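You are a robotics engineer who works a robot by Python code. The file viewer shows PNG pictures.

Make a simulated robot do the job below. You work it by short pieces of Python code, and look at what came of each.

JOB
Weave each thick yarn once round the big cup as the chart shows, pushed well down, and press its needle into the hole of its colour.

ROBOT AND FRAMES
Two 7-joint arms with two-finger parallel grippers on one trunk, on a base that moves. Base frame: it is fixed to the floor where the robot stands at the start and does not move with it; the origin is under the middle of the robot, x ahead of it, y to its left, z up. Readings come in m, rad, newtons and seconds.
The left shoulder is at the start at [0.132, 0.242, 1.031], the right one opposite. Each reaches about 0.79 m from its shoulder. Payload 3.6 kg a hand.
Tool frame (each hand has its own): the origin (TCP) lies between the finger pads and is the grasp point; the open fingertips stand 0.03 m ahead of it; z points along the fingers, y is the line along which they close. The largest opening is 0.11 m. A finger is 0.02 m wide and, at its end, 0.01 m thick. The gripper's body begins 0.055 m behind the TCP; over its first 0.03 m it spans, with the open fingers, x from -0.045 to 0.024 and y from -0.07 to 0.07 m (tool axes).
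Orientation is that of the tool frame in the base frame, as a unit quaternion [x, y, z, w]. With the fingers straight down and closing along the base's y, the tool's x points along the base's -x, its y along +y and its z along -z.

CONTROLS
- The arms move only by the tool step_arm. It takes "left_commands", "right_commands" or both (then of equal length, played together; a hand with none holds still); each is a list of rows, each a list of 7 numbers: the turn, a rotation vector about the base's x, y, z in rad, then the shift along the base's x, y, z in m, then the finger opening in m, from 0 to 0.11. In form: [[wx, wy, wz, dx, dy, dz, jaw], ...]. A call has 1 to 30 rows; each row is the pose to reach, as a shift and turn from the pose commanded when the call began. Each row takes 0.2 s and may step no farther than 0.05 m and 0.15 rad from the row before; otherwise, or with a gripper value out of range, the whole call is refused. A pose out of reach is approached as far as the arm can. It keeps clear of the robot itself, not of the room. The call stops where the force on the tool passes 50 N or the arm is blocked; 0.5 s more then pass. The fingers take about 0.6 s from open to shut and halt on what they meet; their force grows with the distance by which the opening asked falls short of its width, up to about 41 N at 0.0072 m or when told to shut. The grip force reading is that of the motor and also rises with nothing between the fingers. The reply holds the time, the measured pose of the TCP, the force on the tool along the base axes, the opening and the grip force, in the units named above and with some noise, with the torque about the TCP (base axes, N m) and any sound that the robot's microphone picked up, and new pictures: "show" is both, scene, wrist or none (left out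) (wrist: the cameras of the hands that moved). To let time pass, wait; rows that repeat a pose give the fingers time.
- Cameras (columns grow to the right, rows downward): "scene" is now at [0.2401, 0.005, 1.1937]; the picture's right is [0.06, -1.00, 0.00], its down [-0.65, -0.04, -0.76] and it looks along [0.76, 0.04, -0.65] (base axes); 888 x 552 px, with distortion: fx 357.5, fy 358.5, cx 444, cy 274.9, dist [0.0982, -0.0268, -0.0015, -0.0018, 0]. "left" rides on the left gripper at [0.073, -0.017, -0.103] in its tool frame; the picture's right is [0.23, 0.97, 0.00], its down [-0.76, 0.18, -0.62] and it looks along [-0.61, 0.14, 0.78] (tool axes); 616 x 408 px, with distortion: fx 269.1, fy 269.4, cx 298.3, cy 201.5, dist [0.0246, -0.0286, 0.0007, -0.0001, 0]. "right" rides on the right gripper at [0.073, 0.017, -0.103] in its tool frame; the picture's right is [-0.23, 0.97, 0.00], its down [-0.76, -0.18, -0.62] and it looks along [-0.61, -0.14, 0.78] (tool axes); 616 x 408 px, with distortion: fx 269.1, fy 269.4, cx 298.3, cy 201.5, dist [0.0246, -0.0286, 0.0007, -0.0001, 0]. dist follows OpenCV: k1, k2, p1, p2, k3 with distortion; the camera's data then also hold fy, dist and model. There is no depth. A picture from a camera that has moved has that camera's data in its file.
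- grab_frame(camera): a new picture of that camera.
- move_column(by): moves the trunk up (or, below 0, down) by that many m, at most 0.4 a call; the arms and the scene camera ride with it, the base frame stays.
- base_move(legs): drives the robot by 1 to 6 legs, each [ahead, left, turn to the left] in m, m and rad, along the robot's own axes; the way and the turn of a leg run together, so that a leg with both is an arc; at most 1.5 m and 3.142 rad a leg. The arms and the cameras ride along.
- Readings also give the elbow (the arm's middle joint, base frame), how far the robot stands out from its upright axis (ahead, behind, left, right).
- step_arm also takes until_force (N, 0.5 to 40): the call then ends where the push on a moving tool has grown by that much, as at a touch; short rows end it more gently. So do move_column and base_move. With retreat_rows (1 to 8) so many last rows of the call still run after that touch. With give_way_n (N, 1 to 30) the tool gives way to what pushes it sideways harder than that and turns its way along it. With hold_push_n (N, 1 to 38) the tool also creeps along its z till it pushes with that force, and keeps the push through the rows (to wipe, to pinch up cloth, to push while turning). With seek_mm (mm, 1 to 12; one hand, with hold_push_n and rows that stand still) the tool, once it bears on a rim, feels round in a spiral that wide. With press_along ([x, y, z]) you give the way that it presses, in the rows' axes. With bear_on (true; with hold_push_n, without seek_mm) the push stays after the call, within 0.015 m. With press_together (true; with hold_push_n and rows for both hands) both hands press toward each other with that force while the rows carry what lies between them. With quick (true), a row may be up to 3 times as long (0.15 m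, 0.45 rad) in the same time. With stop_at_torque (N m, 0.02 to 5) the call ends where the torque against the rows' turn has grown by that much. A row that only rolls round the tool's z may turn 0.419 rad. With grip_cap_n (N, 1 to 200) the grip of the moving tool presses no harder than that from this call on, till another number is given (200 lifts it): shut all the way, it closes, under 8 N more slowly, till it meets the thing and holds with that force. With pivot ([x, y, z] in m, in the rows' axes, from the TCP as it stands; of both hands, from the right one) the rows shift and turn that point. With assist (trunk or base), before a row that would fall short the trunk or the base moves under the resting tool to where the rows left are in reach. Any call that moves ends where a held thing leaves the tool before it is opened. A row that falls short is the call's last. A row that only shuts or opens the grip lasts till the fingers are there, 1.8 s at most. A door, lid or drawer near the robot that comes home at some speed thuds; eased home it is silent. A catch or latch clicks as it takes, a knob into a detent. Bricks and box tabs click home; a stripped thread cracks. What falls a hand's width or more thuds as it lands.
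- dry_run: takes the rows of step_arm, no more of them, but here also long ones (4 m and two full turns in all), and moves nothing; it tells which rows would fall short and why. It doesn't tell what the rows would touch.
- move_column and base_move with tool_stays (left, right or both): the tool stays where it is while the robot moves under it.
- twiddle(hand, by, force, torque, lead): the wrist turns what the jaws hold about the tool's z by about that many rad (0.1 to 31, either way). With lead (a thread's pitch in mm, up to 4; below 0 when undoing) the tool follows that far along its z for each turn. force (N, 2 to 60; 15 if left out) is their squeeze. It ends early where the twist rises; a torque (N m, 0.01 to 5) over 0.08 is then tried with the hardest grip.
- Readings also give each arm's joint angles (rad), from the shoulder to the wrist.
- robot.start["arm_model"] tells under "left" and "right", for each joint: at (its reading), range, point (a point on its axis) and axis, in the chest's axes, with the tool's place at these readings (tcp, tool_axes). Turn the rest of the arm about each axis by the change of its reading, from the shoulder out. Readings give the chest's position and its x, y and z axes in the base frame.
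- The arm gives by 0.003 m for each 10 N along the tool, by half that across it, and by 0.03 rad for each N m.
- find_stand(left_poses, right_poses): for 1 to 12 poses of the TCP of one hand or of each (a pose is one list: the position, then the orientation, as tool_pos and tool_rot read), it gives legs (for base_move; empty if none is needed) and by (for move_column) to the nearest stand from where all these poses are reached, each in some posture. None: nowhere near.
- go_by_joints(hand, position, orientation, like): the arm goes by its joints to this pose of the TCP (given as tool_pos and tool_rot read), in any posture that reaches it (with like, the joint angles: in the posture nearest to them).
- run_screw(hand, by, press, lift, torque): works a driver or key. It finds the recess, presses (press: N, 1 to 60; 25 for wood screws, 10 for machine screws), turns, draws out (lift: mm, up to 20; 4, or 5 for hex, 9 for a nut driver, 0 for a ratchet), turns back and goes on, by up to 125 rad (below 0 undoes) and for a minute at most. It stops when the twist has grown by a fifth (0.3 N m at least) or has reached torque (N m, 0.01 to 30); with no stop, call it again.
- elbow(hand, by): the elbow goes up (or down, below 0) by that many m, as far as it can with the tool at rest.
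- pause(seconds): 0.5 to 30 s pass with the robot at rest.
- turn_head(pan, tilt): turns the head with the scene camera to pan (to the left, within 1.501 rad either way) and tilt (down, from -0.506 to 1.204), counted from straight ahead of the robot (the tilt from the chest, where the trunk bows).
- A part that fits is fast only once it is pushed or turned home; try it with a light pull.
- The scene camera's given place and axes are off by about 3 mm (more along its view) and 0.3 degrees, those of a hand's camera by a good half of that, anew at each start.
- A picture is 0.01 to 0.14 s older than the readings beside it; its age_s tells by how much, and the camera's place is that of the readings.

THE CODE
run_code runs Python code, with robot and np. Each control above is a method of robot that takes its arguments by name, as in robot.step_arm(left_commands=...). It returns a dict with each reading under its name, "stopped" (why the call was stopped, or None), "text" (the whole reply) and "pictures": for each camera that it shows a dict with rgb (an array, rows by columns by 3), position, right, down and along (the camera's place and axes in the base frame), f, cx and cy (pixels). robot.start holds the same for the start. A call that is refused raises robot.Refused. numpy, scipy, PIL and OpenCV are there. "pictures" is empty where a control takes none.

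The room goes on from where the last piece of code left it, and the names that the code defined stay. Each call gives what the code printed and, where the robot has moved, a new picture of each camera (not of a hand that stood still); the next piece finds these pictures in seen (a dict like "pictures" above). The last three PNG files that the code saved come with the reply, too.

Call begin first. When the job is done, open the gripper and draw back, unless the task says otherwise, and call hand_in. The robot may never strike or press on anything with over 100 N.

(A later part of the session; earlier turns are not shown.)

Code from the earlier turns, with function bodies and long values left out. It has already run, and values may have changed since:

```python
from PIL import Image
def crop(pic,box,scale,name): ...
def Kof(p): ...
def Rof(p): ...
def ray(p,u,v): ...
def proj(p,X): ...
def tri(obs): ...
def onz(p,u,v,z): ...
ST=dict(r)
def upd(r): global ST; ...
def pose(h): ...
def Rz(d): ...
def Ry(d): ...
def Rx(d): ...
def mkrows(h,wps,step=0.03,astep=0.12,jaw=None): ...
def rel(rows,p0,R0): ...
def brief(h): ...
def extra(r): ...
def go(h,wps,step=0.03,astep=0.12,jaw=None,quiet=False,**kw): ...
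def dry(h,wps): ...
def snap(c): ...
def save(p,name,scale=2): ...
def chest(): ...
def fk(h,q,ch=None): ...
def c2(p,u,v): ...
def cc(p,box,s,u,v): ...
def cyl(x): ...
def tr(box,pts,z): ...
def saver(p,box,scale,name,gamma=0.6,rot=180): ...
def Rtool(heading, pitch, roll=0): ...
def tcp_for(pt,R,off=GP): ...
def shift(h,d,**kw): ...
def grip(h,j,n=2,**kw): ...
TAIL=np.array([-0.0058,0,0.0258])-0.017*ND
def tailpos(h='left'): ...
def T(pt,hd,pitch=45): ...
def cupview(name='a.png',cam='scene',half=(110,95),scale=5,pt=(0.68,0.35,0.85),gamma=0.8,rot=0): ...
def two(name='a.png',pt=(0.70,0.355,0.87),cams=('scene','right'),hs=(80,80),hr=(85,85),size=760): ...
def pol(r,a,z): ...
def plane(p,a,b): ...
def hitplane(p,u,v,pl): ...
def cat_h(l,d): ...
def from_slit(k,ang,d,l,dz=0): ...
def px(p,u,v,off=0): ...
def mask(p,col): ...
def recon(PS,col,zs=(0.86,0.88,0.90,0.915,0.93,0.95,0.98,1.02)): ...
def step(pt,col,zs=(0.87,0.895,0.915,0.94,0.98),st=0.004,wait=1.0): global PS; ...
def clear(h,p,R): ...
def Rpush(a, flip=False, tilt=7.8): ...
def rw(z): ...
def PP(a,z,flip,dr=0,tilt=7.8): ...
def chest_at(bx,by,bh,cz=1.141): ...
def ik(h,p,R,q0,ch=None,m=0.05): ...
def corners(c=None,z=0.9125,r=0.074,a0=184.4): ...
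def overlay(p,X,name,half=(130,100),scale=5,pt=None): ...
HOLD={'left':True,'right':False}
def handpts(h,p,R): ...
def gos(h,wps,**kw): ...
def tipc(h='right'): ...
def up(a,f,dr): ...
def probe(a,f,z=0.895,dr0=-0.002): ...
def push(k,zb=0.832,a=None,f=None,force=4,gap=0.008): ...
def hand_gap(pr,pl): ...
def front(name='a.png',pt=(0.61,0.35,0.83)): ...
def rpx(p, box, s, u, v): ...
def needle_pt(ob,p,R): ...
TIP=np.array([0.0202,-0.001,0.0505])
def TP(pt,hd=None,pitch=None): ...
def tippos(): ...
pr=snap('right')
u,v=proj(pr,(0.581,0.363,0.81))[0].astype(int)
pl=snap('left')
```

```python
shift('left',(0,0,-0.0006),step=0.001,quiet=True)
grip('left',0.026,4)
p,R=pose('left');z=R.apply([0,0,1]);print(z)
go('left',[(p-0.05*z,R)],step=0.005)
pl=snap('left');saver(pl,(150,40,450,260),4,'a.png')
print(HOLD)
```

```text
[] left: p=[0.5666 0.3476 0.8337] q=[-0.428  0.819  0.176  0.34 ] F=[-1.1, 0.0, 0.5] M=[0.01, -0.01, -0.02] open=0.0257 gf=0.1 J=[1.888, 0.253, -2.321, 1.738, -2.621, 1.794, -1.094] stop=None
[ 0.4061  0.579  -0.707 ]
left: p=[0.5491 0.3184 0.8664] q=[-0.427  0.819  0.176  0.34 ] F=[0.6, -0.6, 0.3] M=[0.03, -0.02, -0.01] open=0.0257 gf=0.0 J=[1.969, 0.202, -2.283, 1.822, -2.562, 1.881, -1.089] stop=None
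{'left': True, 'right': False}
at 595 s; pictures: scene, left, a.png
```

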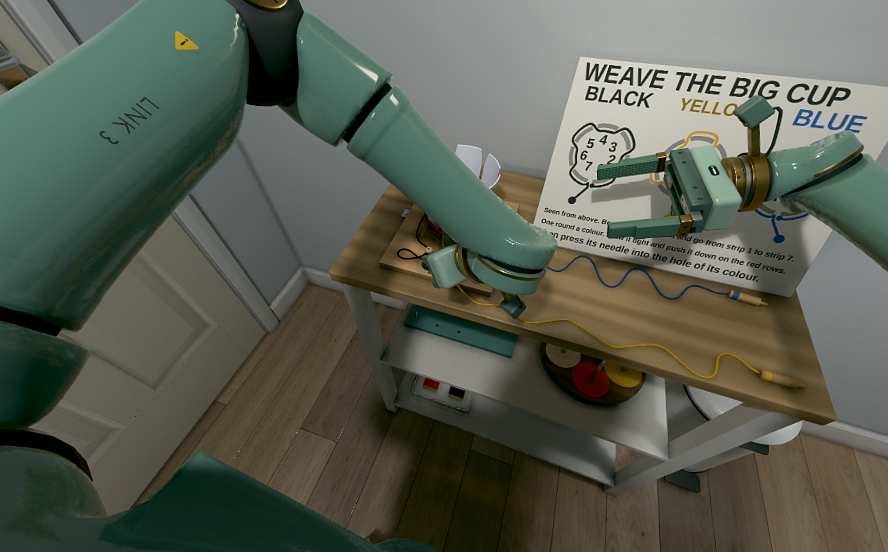

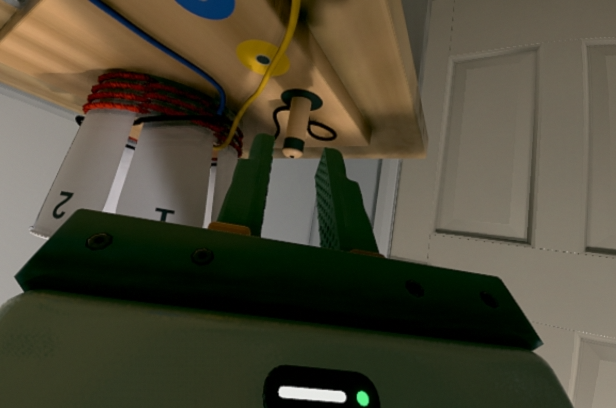

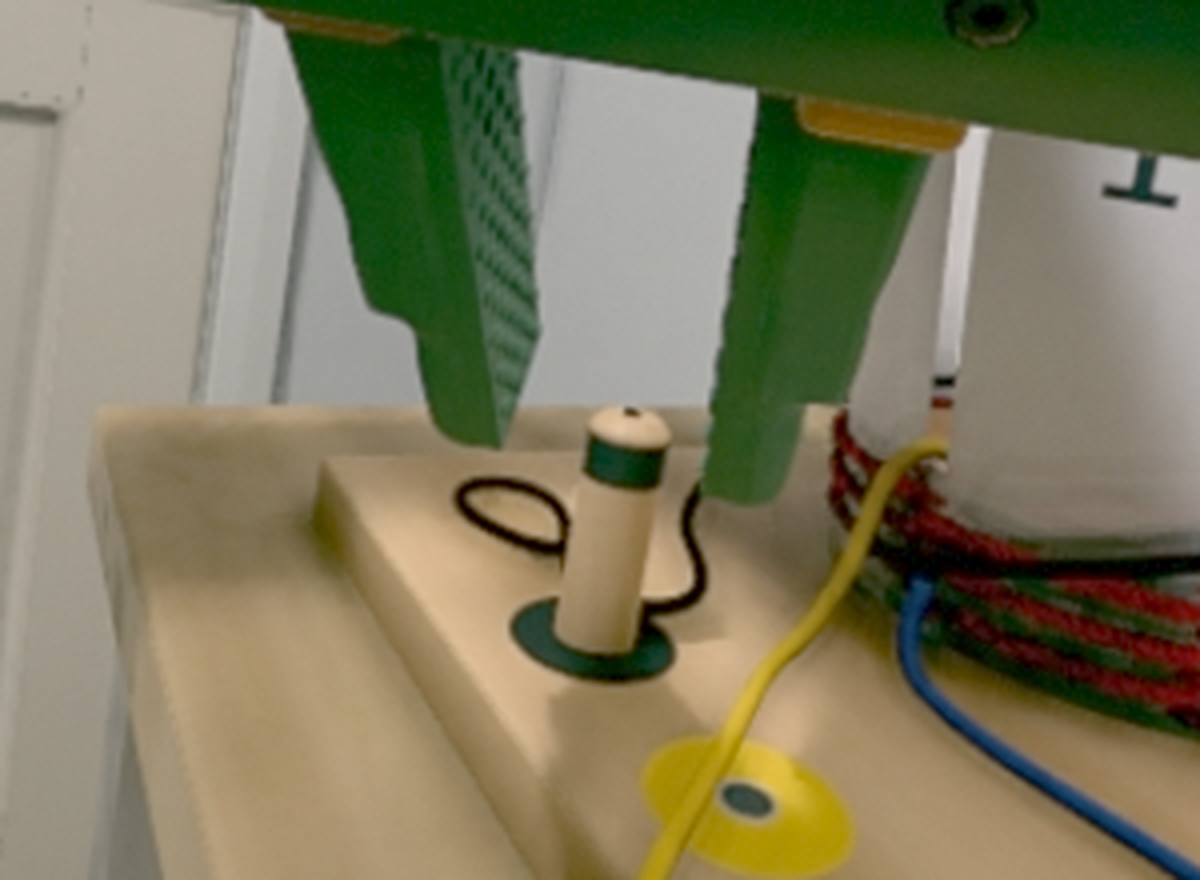

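```python
HOLD['left']=False
print(TAIL,TIP)
gos('left',[((0.53,0.31,0.97),Rtool(-125,135))],step=0.015)
print(dry('left',[((0.53,0.31,1.0),Rtool(-90,90)),((0.53,0.31,1.0),Rtool(-70,55))]))
```

```text
[-0.0178  0.      0.0138] [ 0.0202 -0.001   0.0505]
left: p=[0.5277 0.3092 0.9703] q=[-0.427  0.819  0.175  0.34 ] F=[0.2, -0.4, 1.1] M=[0.02, -0.05, 0.02] open=0.0257 gf=0.1 J=[2.211, 0.246, -2.178, 1.977, -2.423, 2.002, -1.203] stop=None
every row is in reach
at 597 s; pictures: scene, left
```

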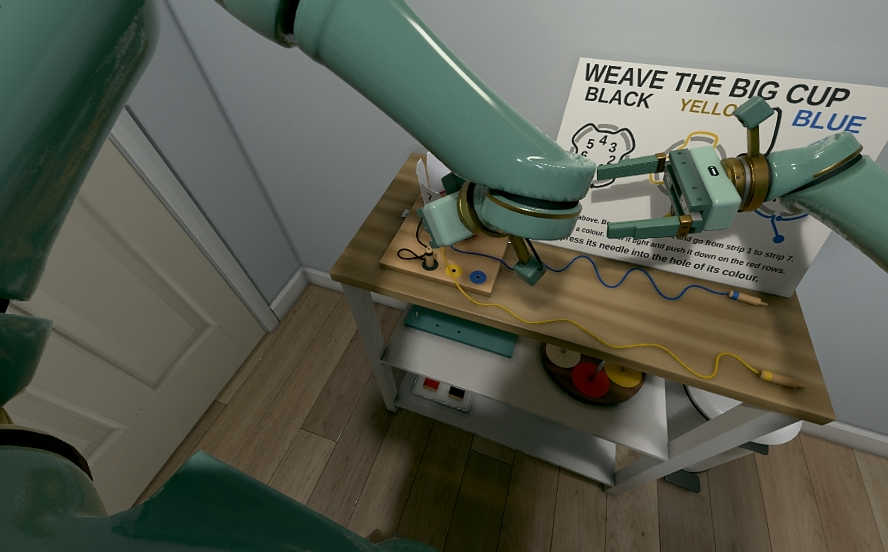

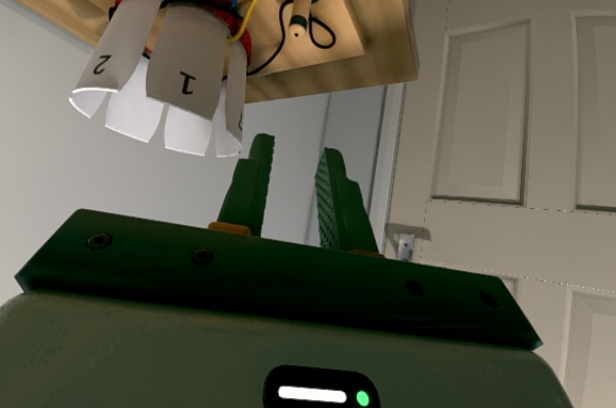

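```python
gos('left',[((0.53,0.33,1.0),Rtool(-90,90)),((0.56,0.42,0.97),Rtool(-40,60))],step=0.02,jaw=0.08)
pl=snap('left');saver(pl,(100,0,520,260),3,'a.png')
ps=two('b.png',pt=(0.66,0.36,0.85),hs=(90,90),hr=(100,100))
```

```text
left: p=[0.5624 0.4191 0.9718] q=[ 0.909 -0.328  0.241  0.09 ] F=[-0.4, 0.0, 0.1] M=[0.0, 0.01, -0.03] open=0.0798 gf=0.1 J=[1.676, 1.185, -1.478, 1.983, -1.998, 1.269, -0.239] stop=None
at 601 s; pictures: scene, left, a.png, b.png
```

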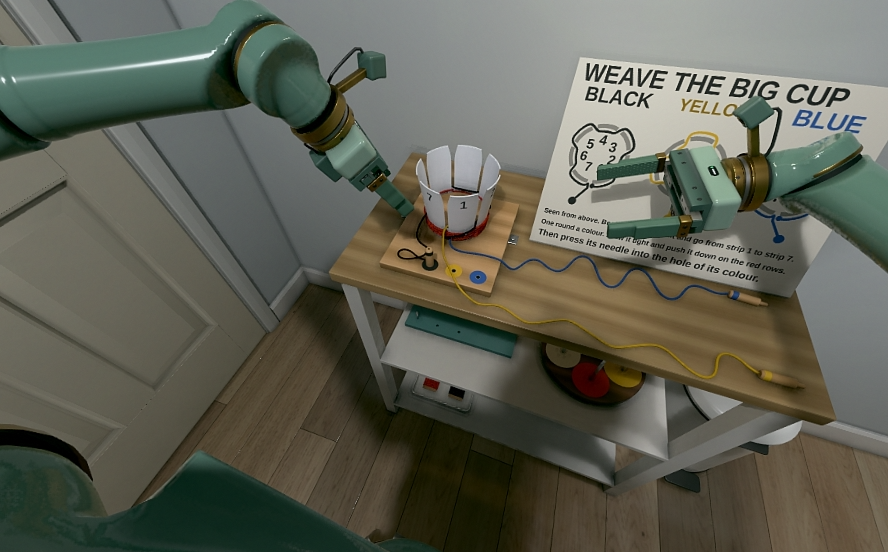

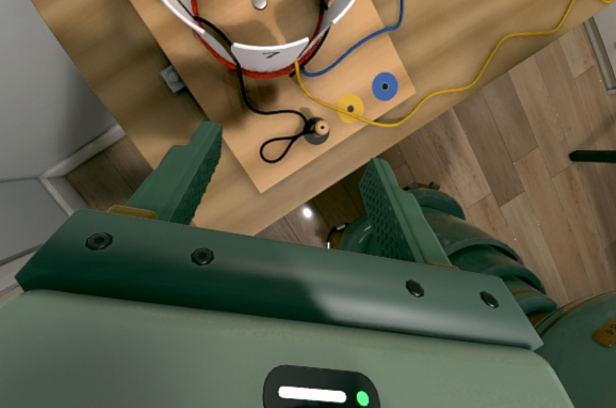

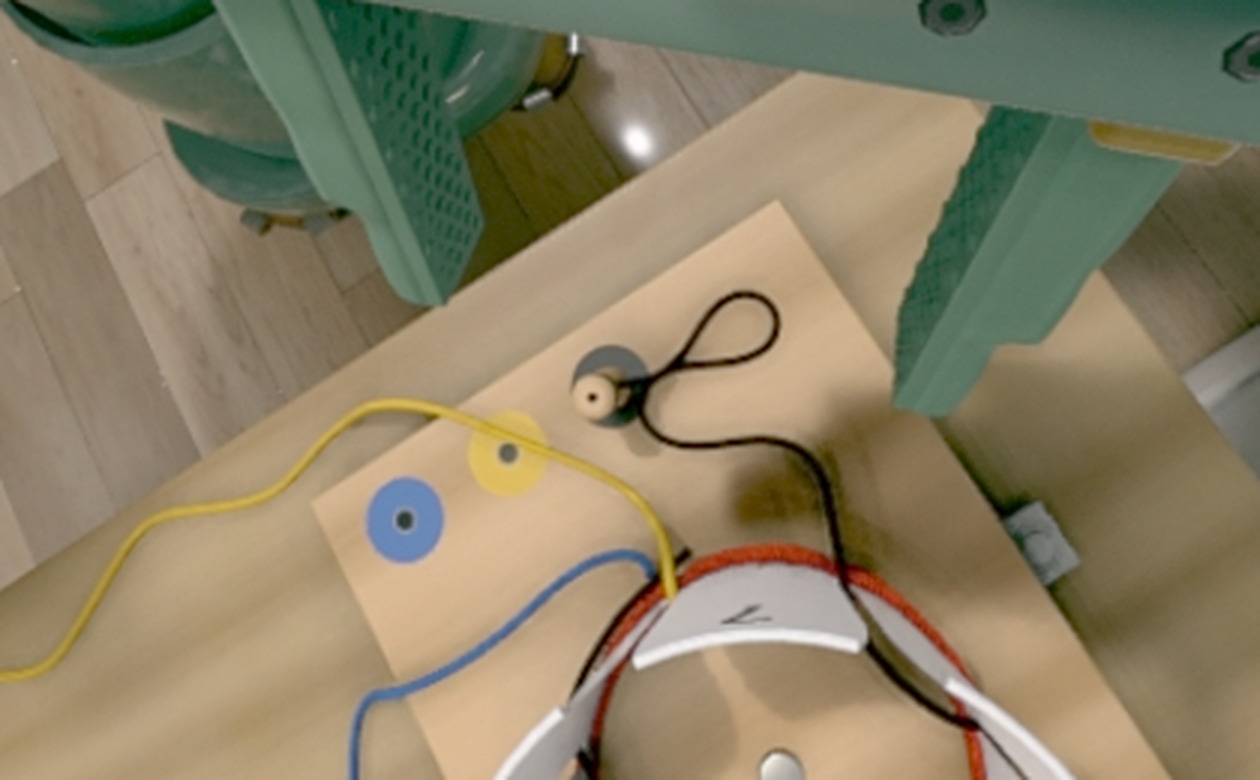

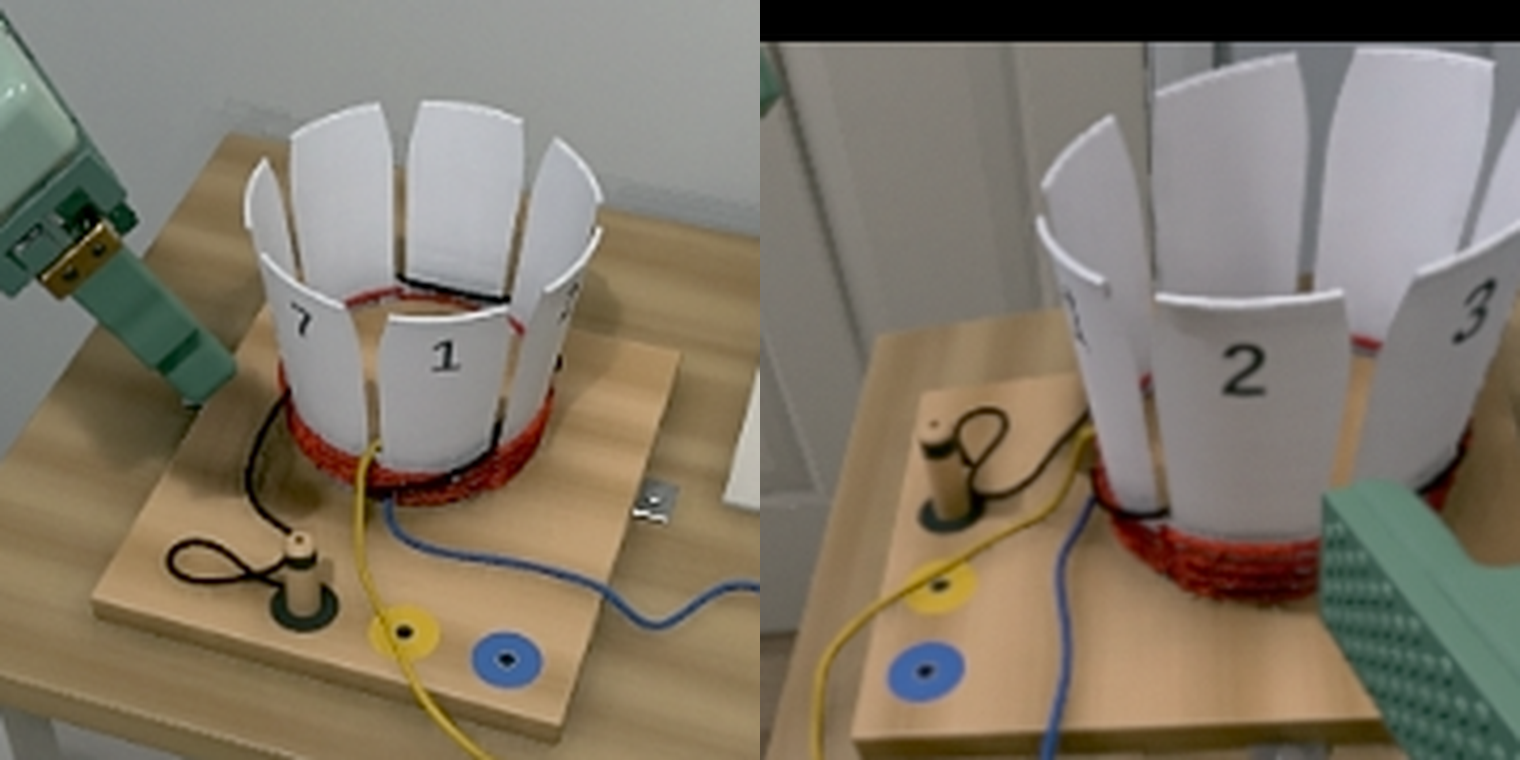

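```python
gos('right',[((0.56,0.0,1.05),Rtool(80,25)),((0.44,-0.26,1.10),Rtool(55,45)),((0.38,-0.31,1.11),Rtool(55,45))],step=0.03)
gos('left',[((0.48,0.33,1.03),Rtool(-60,50))],step=0.03)
r=robot.base_move(legs=[[0.10,-0.035,0]]);upd(r);print(ST['robot x, y, heading'],extra(r))
r=robot.turn_head(pan=0.1,tilt=0.9);upd(r)
p=snap('scene');save(p,'a.png',1.6)
print(brief('left'));print(brief('right'))
```

```text
right: p=[ 0.3796 -0.3106  1.1125] q=[ 0.819  0.427  0.34  -0.177] F=[0.3, -0.5, -0.4] M=[-0.03, 0.03, 0.02] open=0.1099 gf=0.0 J=[2.028, 1.934, -1.381, 1.951, -1.447, 1.798, -1.379] stop=None
left: p=[0.4792 0.3312 1.0299] q=[ 0.813 -0.47   0.299  0.168] F=[0.0, -0.4, -0.5] M=[-0.06, 0.02, -0.01] open=0.0798 gf=0.0 J=[1.707, 1.236, -1.368, 2.3, -1.826, 1.169, -0.297] stop=None
[0.1369, 0.1123, -0.003] []
left: p=[0.58   0.2949 1.0297] q=[ 0.813 -0.47   0.298  0.169] F=[0.6, 0.6, -0.6] M=[0.0, 0.0, -0.01] open=0.0798 gf=0.1 J=[1.705, 1.234, -1.368, 2.299, -1.824, 1.168, -0.297] stop=None
right: p=[ 0.483  -0.3448  1.1115] q=[ 0.82   0.426  0.34  -0.176] F=[1.2, 0.9, 1.1] M=[0.02, 0.0, -0.04] open=0.1099 gf=0.1 J=[2.025, 1.934, -1.384, 1.953, -1.447, 1.794, -1.379] stop=None
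at 610 s; pictures: scene, right, left, a.png
```

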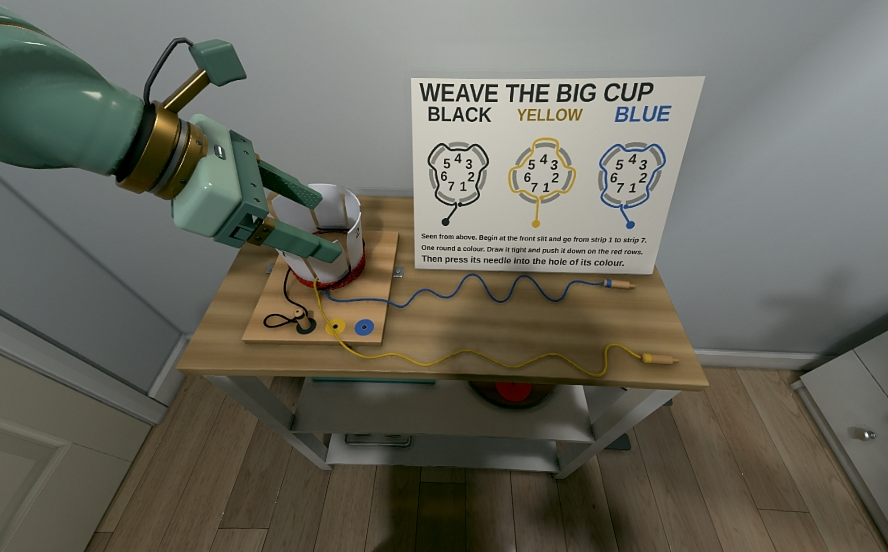

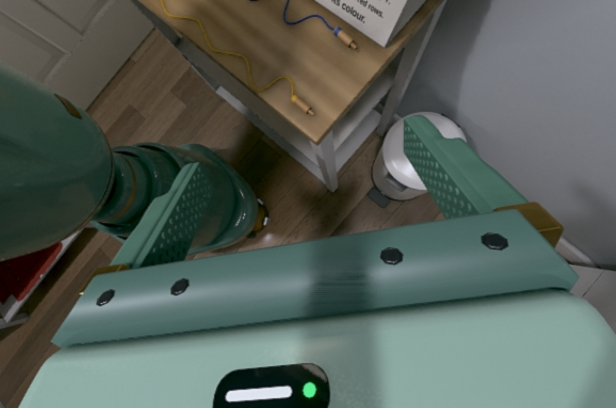

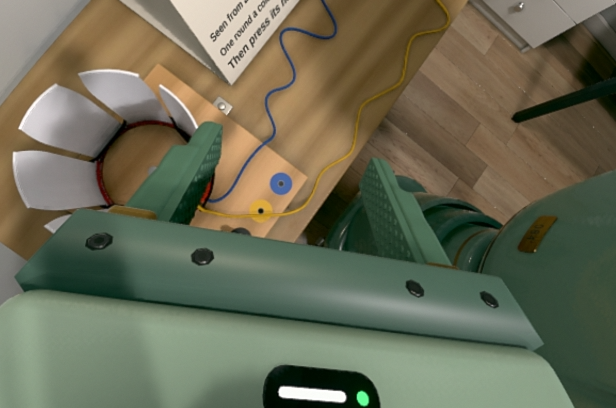

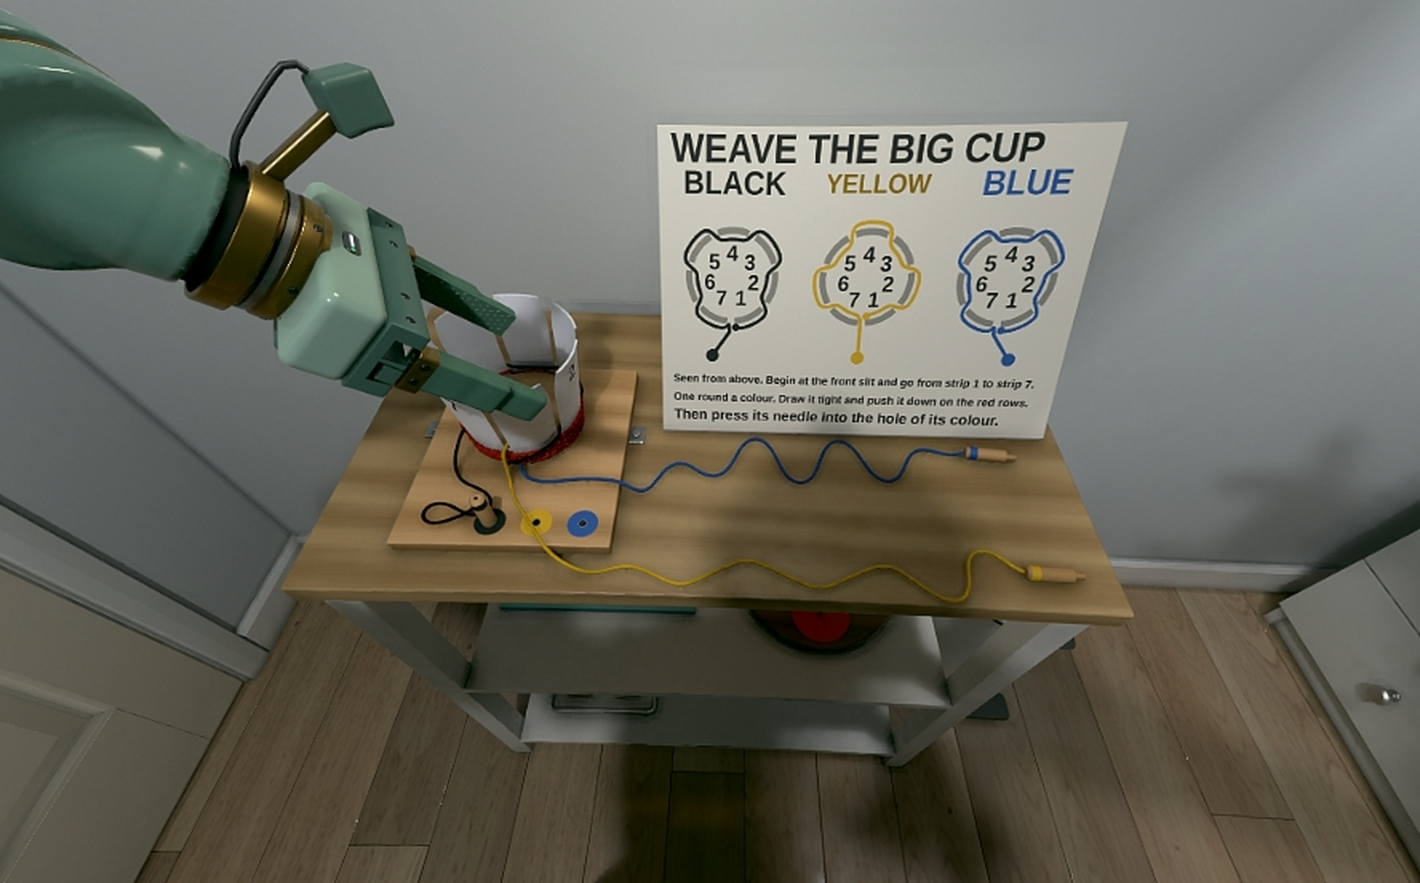

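```python
tl=onz(p,1026/1.6,572/1.6,0.787);tp_=onz(p,1085/1.6,576/1.6,0.787);print(tl,tp_)
hd=np.degrees(np.arctan2(tp_[1]-tl[1],tp_[0]-tl[0]));print(hd)
gos('left',[T((0.57,0.10,0.97),-75),T((0.58,-0.10,0.88),hd),T(tl+[0,0,0.04],hd)],step=0.025,jaw=0.034)
pl=snap('left');saver(pl,(200,40,420,220),5,'a.png')
```

```text
[ 0.5808 -0.1474  0.787 ] [ 0.5831 -0.198   0.787 ]
-87.43699144207031
left: p=[ 0.5818 -0.1488  0.8505] q=[ 0.668 -0.638  0.278  0.263] F=[-0.9, 0.3, 0.3] M=[0.02, -0.01, -0.01] open=0.0337 gf=0.1 J=[1.365, -0.197, -1.597, 1.19, -2.042, 0.813, -0.391] stop=None
at 615 s; pictures: scene, left, a.png
```

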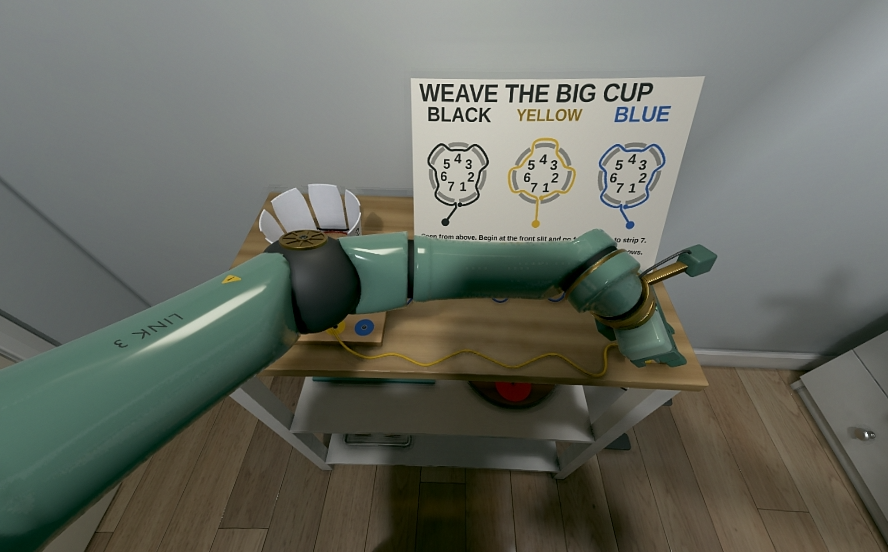

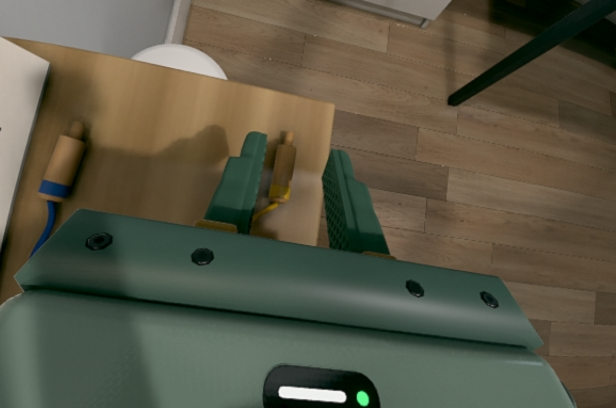

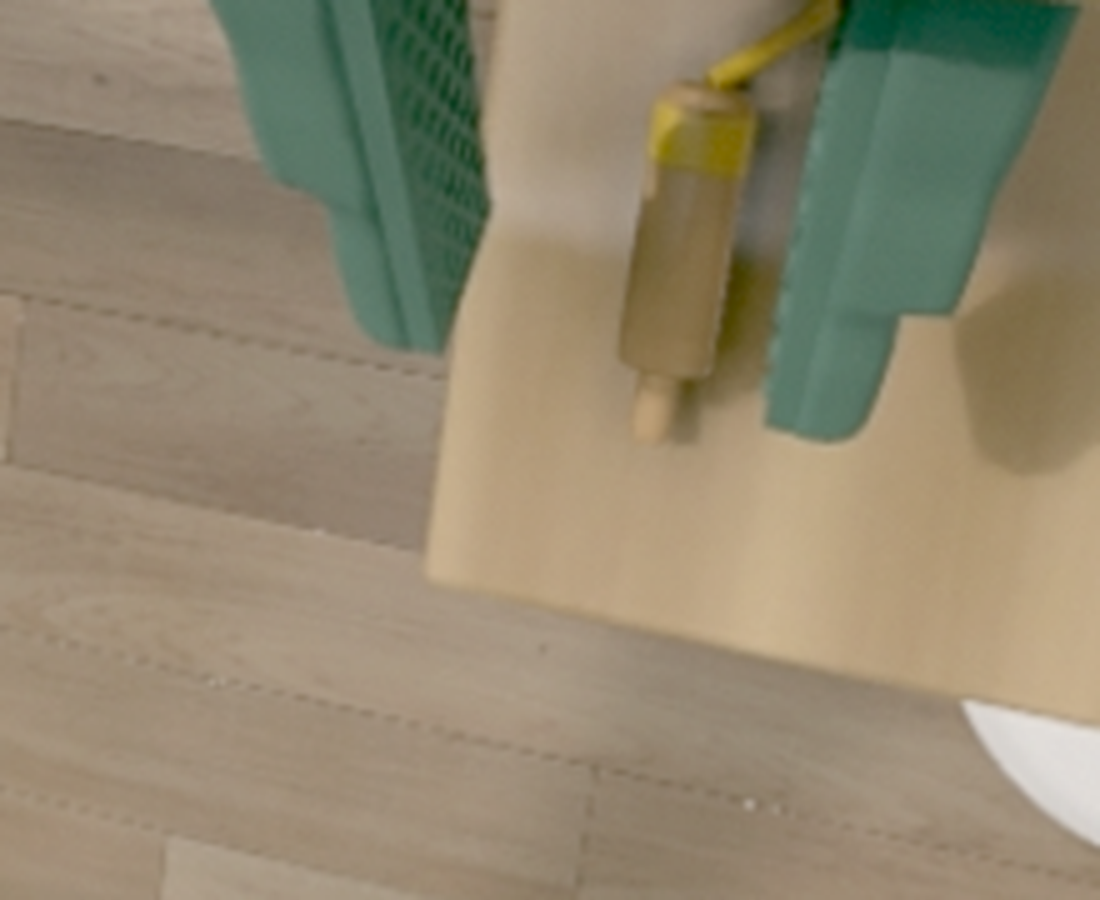

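```python
def rr(U,V,box=(200,40,420,220),s=5): return (box[2]-U/s-0.5,box[3]-V/s-0.5)
tl=onz(pl,*rr(707,90),0.787);tp_=onz(pl,*rr(651,442),0.787);print(tl,tp_,np.linalg.norm(tp_-tl))
hd=np.degrees(np.arctan2(tp_[1]-tl[1],tp_[0]-tl[0]));print(hd)
n=(tp_-tl)/np.linalg.norm(tp_-tl)
gos('left',[T(tl+[0,0,0.015],hd)],step=0.008,jaw=0.026,margin=0.002)
pl=snap('left');saver(pl,(200,40,420,220),5,'a.png')
```

```text
[ 0.5864 -0.1493  0.787 ] [ 0.5896 -0.2013  0.787 ] 0.05204374574998572
-86.50392591922744
left: p=[ 0.5869 -0.1519  0.8231] q=[ 0.671 -0.635  0.278  0.262] F=[0.2, 0.6, -0.9] M=[0.03, 0.02, -0.03] open=0.0255 gf=0.0 J=[1.312, -0.23, -1.606, 1.087, -2.009, 0.773, -0.464] stop=None
at 616 s; pictures: scene, left, a.png
```

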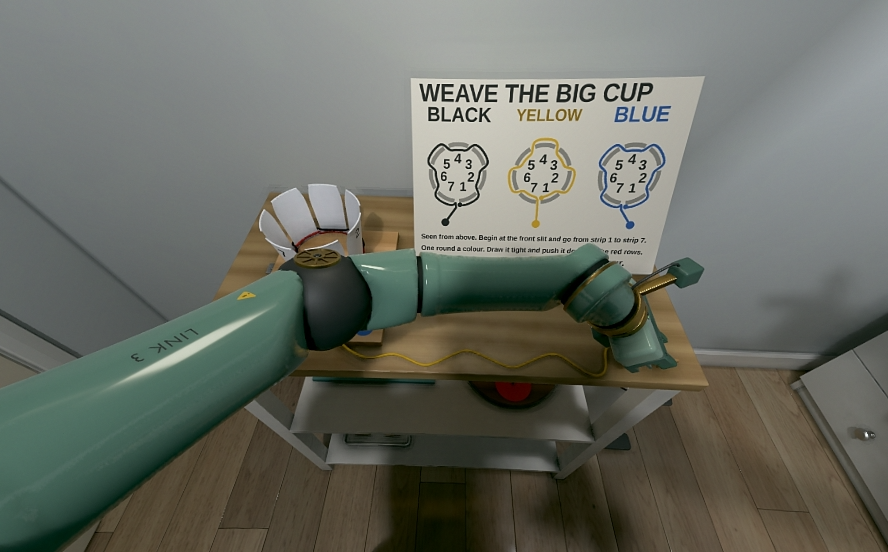

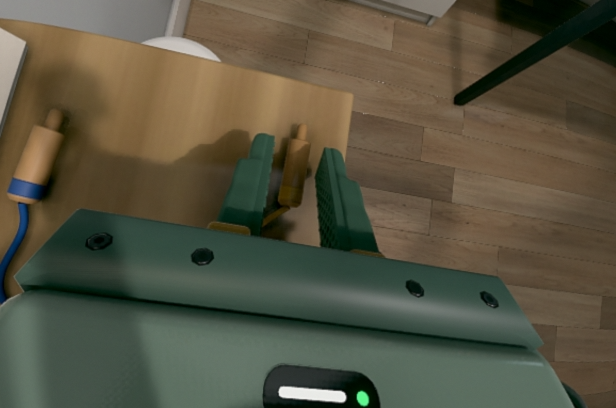

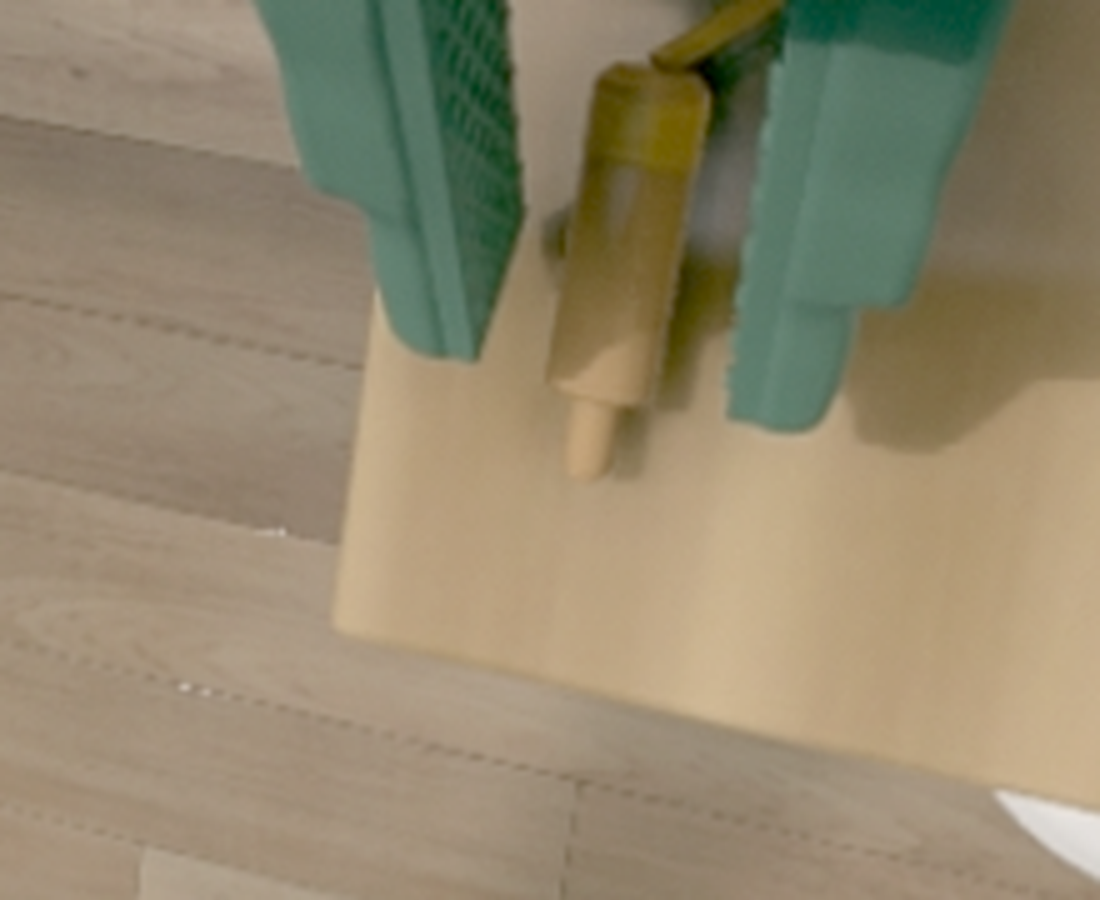

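```python
tl=onz(pl,*rr(654,68),0.787);tp_=onz(pl,*rr(586,482),0.787);print(tl,tp_,np.linalg.norm(tp_-tl))
hd=np.degrees(np.arctan2(tp_[1]-tl[1],tp_[0]-tl[0]));print(hd)
n=(tp_-tl)/np.linalg.norm(tp_-tl)
t=tl-0.001*n;t[2]=0.782
go('left',[T(t,hd)],step=0.003,until_force=2.5);print(tailpos())
shift('left',(0,0,0.0008),step=0.001,quiet=True)
grip('left',0,4,grip_cap_n=200)
p0,R0=pose('left')
TAILy=R0.inv().apply(tl-p0);TIPy=R0.inv().apply(tp_-p0);print(TAILy,TIPy)
HOLD['left']=True
shift('left',(0,0.02,0.04),step=0.008)
pl=snap('left');saver(pl,(200,40,420,220),5,'a.png')
```

```text
[ 0.5871 -0.147   0.787 ] [ 0.5903 -0.2001  0.787 ] 0.05315939708868311
-86.55094805328997
["stopped in row 7 (left hand): the force on the tool changed by as much as was asked; the commanded pose now lies on the row's line, as far along as the tool got"]
left: p=[ 0.5879 -0.1499  0.8087] q=[ 0.675 -0.631  0.277  0.264] F=[-0.8, 0.8, 2.6] M=[0.01, -0.06, -0.02] open=0.0255 gf=0.1 J=[1.281, -0.232, -1.611, 1.061, -2.005, 0.749, -0.478] stop=stopped in row 7 (left hand): the force on the tool changed by as much as was asked; the commanded pose now lies on the row's line, as far along as the tool got
[ 0.5876 -0.1471  0.7864]
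[] left: p=[ 0.5886 -0.1506  0.809 ] q=[ 0.675 -0.632  0.276  0.264] F=[0.8, 0.1, -0.3] M=[0.02, 0.0, -0.02] open=0.0124 gf=41.5 J=[1.283, -0.234, -1.609, 1.058, -2.0, 0.752, -0.482] stop=None
[-0.0181  0.0011  0.013 ] [0.0195 0.0012 0.0505]
left: p=[ 0.5887 -0.1306  0.8483] q=[ 0.676 -0.63   0.277  0.263] F=[0.3, -0.6, 0.1] M=[0.01, 0.0, 0.01] open=0.0124 gf=40.9 J=[1.367, -0.14, -1.597, 1.246, -2.047, 0.813, -0.367] stop=None
at 622 s; pictures: scene, left, a.png
```

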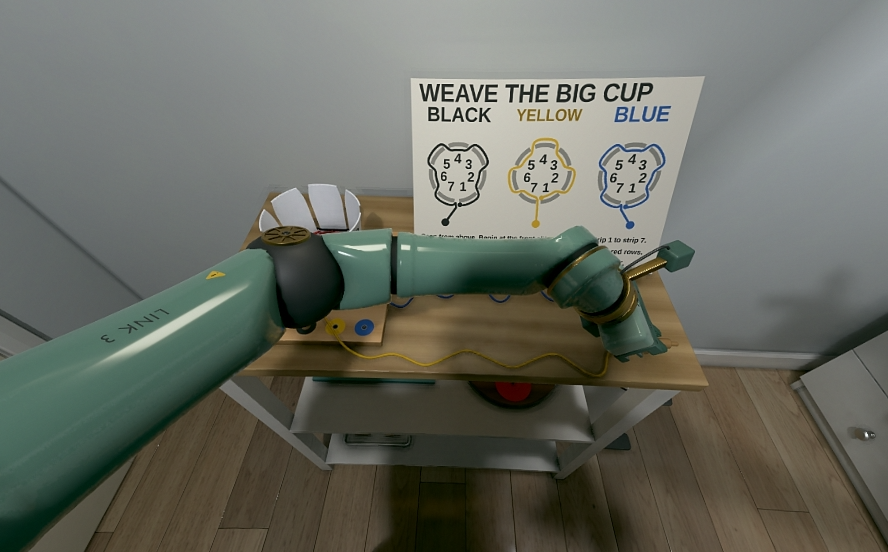

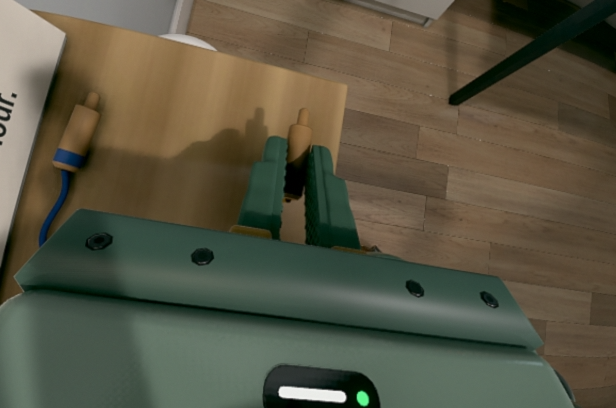

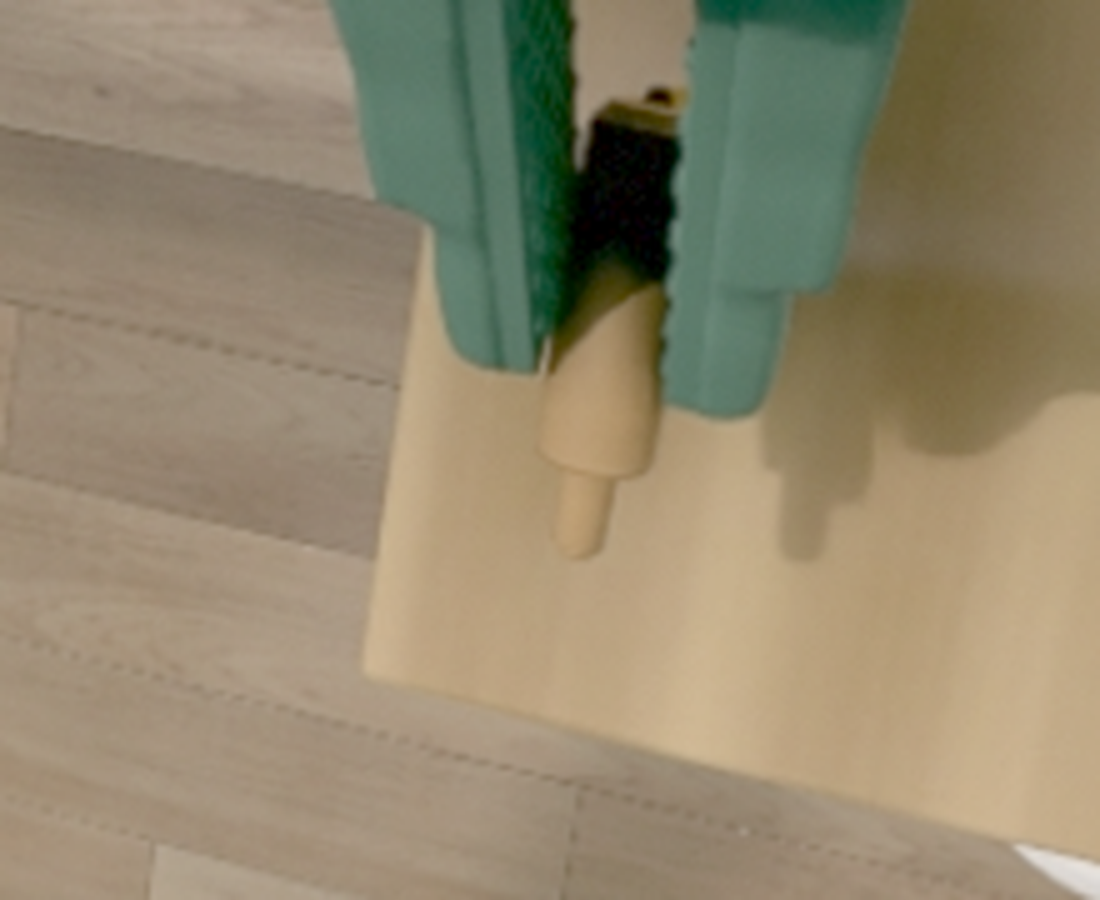

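```python
print(proj(pl,tippos()),rr(577,560))
w=[T((0.60,-0.12,1.0),-80,35),T((0.60,-0.06,1.17),-70,15),T((0.60,0.06,1.31),-55,-5),T((0.615,0.19,1.375),-40,-20)]
print(dry('left',w))
gos('left',w,step=0.012)
HD,PT=-40,-20
r=robot.turn_head(pan=0.35,tilt=0.85);upd(r)
gos('right',[((0.56,-0.18,1.05),Rtool(60,35)),((0.62,0.08,1.0),Rtool(80,15)),((0.62,0.12,1.02),Rtool(80,15))],step=0.03)
PS=two();recon(PS,'Y')
```

```text
[[300.5862 107.4649]] (304.1, 107.5)
every row is in reach
['left hand out of reach, approached as far as the arm can: row 29 (row 29: joint 5 at its end (1 is at the shoulder); short by 0.004 m and 0.017 rad)']
left: p=[0.5997 0.1985 1.3851] q=[ 0.539 -0.202  0.768  0.281] F=[0.0, 0.3, -0.2] M=[0.01, 0.01, 0.0] open=0.0124 gf=40.7 J=[1.635, 0.674, -0.656, 2.29, -2.864, 1.122, 0.672] stop=None
right: p=[0.6205 0.1199 1.0196] q=[ 0.606  0.511  0.466 -0.393] F=[-1.0, 0.4, 0.1] M=[-0.01, 0.0, -0.01] open=0.1099 gf=0.1 J=[1.681, 0.75, -1.709, 1.995, -0.876, 0.201, -0.96] stop=None
0.86 [0.7097 0.2572] [  0.104 273.027] 0.82
0.88 [0.5837 0.3022] [  0.134 206.088] 0.66
0.9 [0.6212 0.2422] [  0.145 235.105] 0.52
0.915 [0.5987 0.2422] [  0.159 228.441] 0.73
0.93 [0.6227 0.2377] [  0.148 236.578] 0.68
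0.95 [0.6212 0.2332] [  0.153 237.039] 0.74
0.98 [0.6152 0.2257] [  0.162 236.702] 0.86
1.02 [0.6167 0.2212] [  0.165 237.995] 0.85
at 641 s; pictures: scene, right, left, a.png
```

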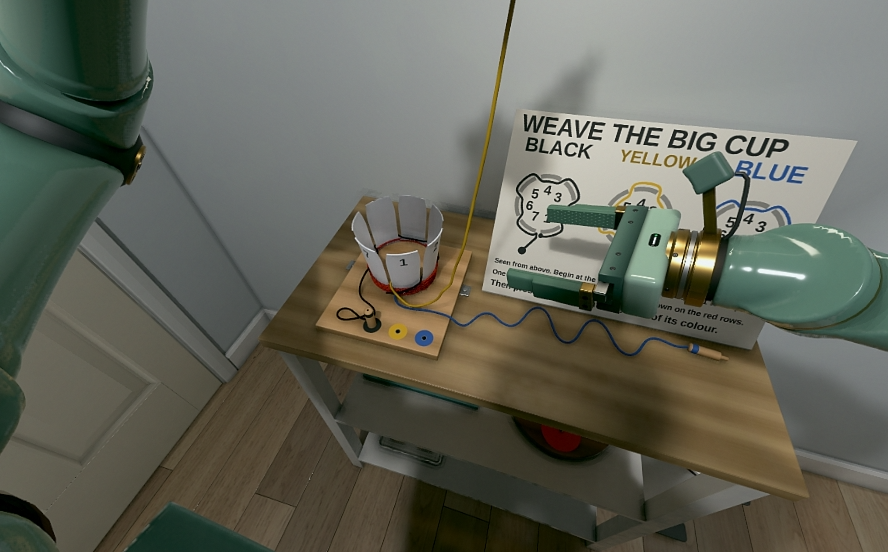

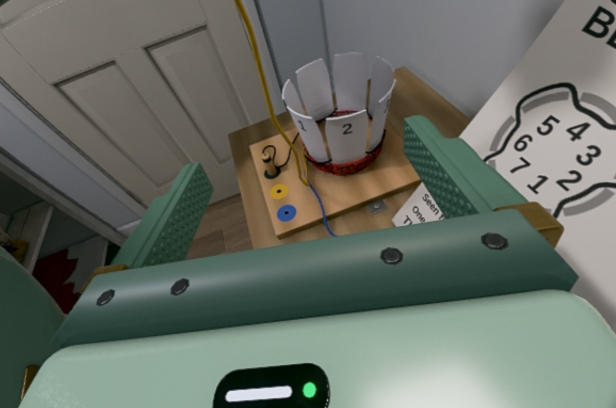

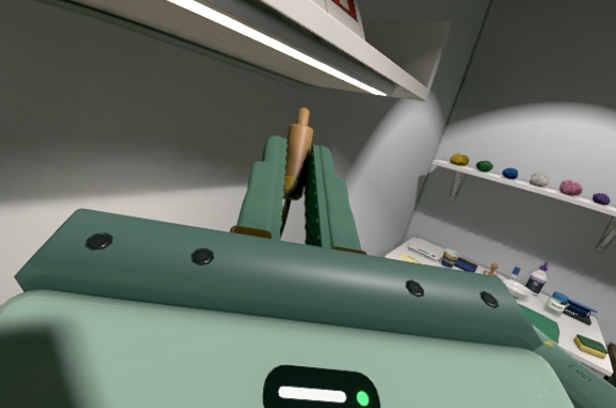

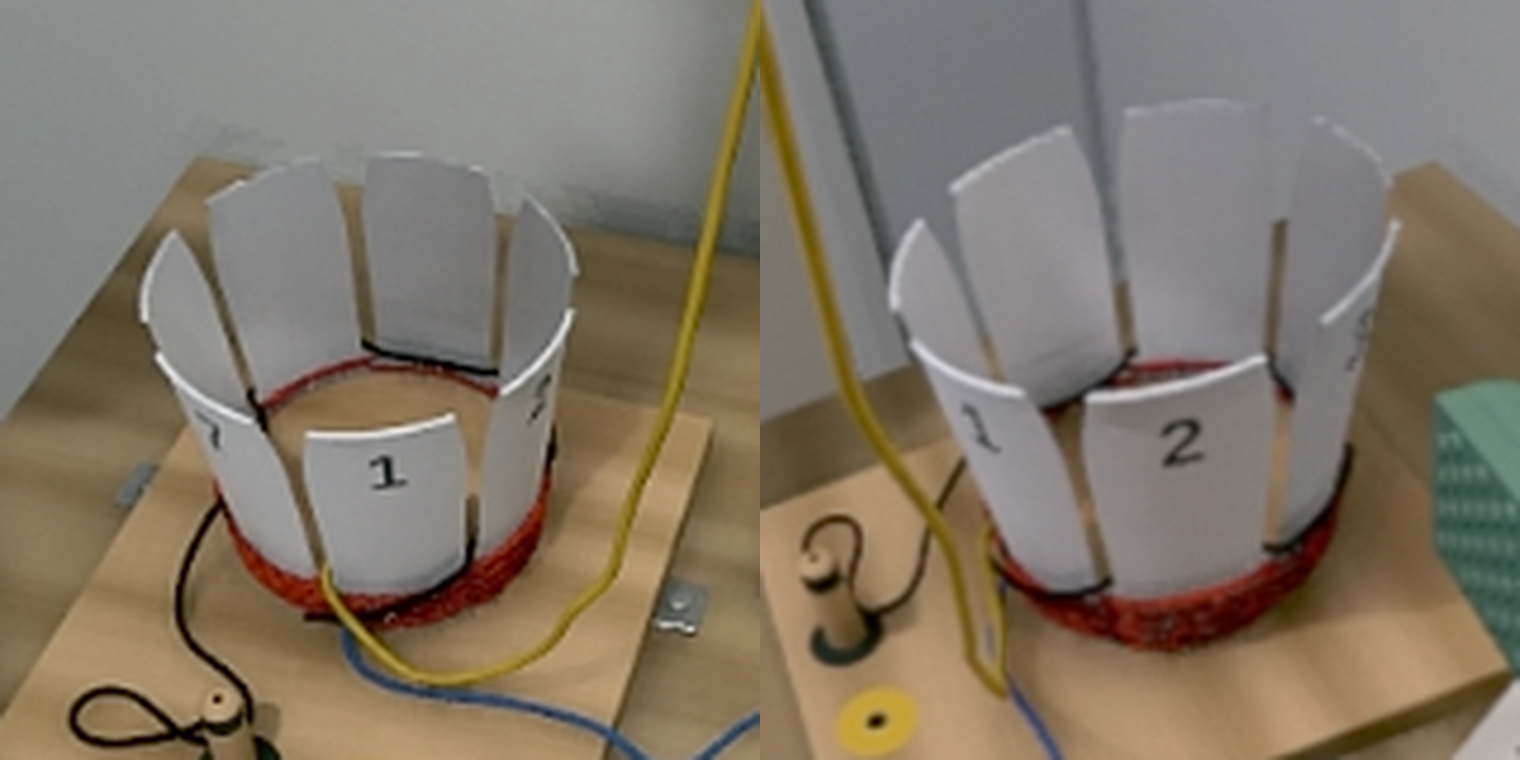

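```python
for hd_,pt_ in [(-40,-20),(-32,-22),(-32,-10),(-20,-10),(-40,0)]:
    w=[T((0.61,0.30,1.42),hd_,pt_),T((0.61,0.34,1.49),hd_,pt_)]
    print(hd_,pt_,dry('left',w)[:200],{k:round(v,3) for k,v in clear('left',*w[-1]).items()})
```

```text
-40 -20 every row is in reach {'wall': np.float64(0.307), 'shelf': np.float64(0.036), 'table': np.float64(0.603), 'chart': np.float64(0.5), 'cup': np.float64(0.481)}
-32 -22 every row is in reach {'wall': np.float64(0.307), 'shelf': np.float64(0.036), 'table': np.float64(0.598), 'chart': np.float64(0.497), 'cup': np.float64(0.478)}
-32 -10 every row is in reach {'wall': np.float64(0.298), 'shelf': np.float64(0.027), 'table': np.float64(0.622), 'chart': np.float64(0.519), 'cup': np.float64(0.503)}
-20 -10 every row is in reach {'wall': np.float64(0.295), 'shelf': np.float64(0.024), 'table': np.float64(0.622), 'chart': np.float64(0.519), 'cup': np.float64(0.505)}
-40 0 every row is in reach {'wall': np.float64(0.296), 'shelf': np.float64(0.025), 'table': np.float64(0.643), 'chart': np.float64(0.516), 'cup': np.float64(0.524)}
at 641 s; pictures: scene
```

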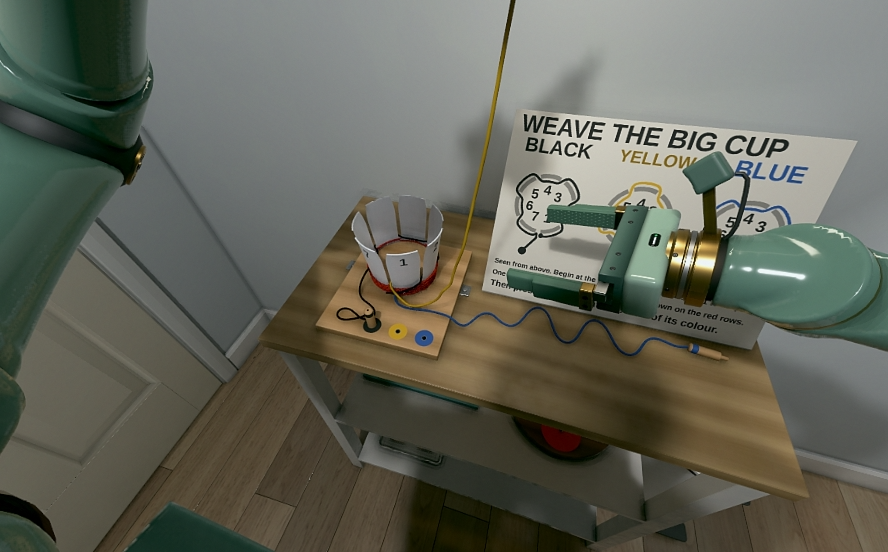

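```python
HD,PT=-32,-22
gos('left',[T((0.61,0.30,1.42),HD,PT),T((0.61,0.345,1.45),HD,PT)],step=0.008)
gos('left',[T((0.61,0.35,1.475),HD,PT)],step=0.004,until_force=1.5)
upd(robot.pause(seconds=1));print(tailpos(),ST['left_mean force'])
PS=two();recon(PS,'Y')
```

```text
left: p=[0.5927 0.3564 1.4617] q=[ 0.538 -0.153  0.797  0.23 ] F=[0.2, -0.3, 0.2] M=[0.0, 0.0, 0.01] open=0.0124 gf=41.3 J=[1.693, 1.018, -0.424, 2.115, -2.363, 0.991, 0.449] stop=None
left: p=[0.593  0.3606 1.4847] q=[ 0.538 -0.152  0.797  0.229] F=[-0.3, 0.0, -1.4] M=[-0.03, 0.03, 0.0] open=0.0124 gf=40.9 J=[1.784, 0.983, -0.454, 2.037, -2.325, 1.028, 0.384] stop=None
[0.6094 0.35   1.4737] [-0.42, 0.09, -0.24]
0.86 [0.6287 0.3382] [  0.079 196.943] 0.27
0.88 [0.5882 0.3277] [  0.121 196.108] 0.16
0.9 [0.5897 0.2242] [  0.179 230.112] 0.24
0.915 [0.5927 0.2212] [  0.179 231.465] 0.25
0.93 [0.6242 0.3442] [  0.082 191.997] 0.19
0.95 [0.6242 0.2617] [  0.128 231.2  ] 0.25
0.98 [0.6212 0.3457] [  0.084 190.578] 0.11
1.02 [0.6197 0.3442] [  0.086 191.375] 0.49
at 650 s; pictures: scene, left, a.png
```

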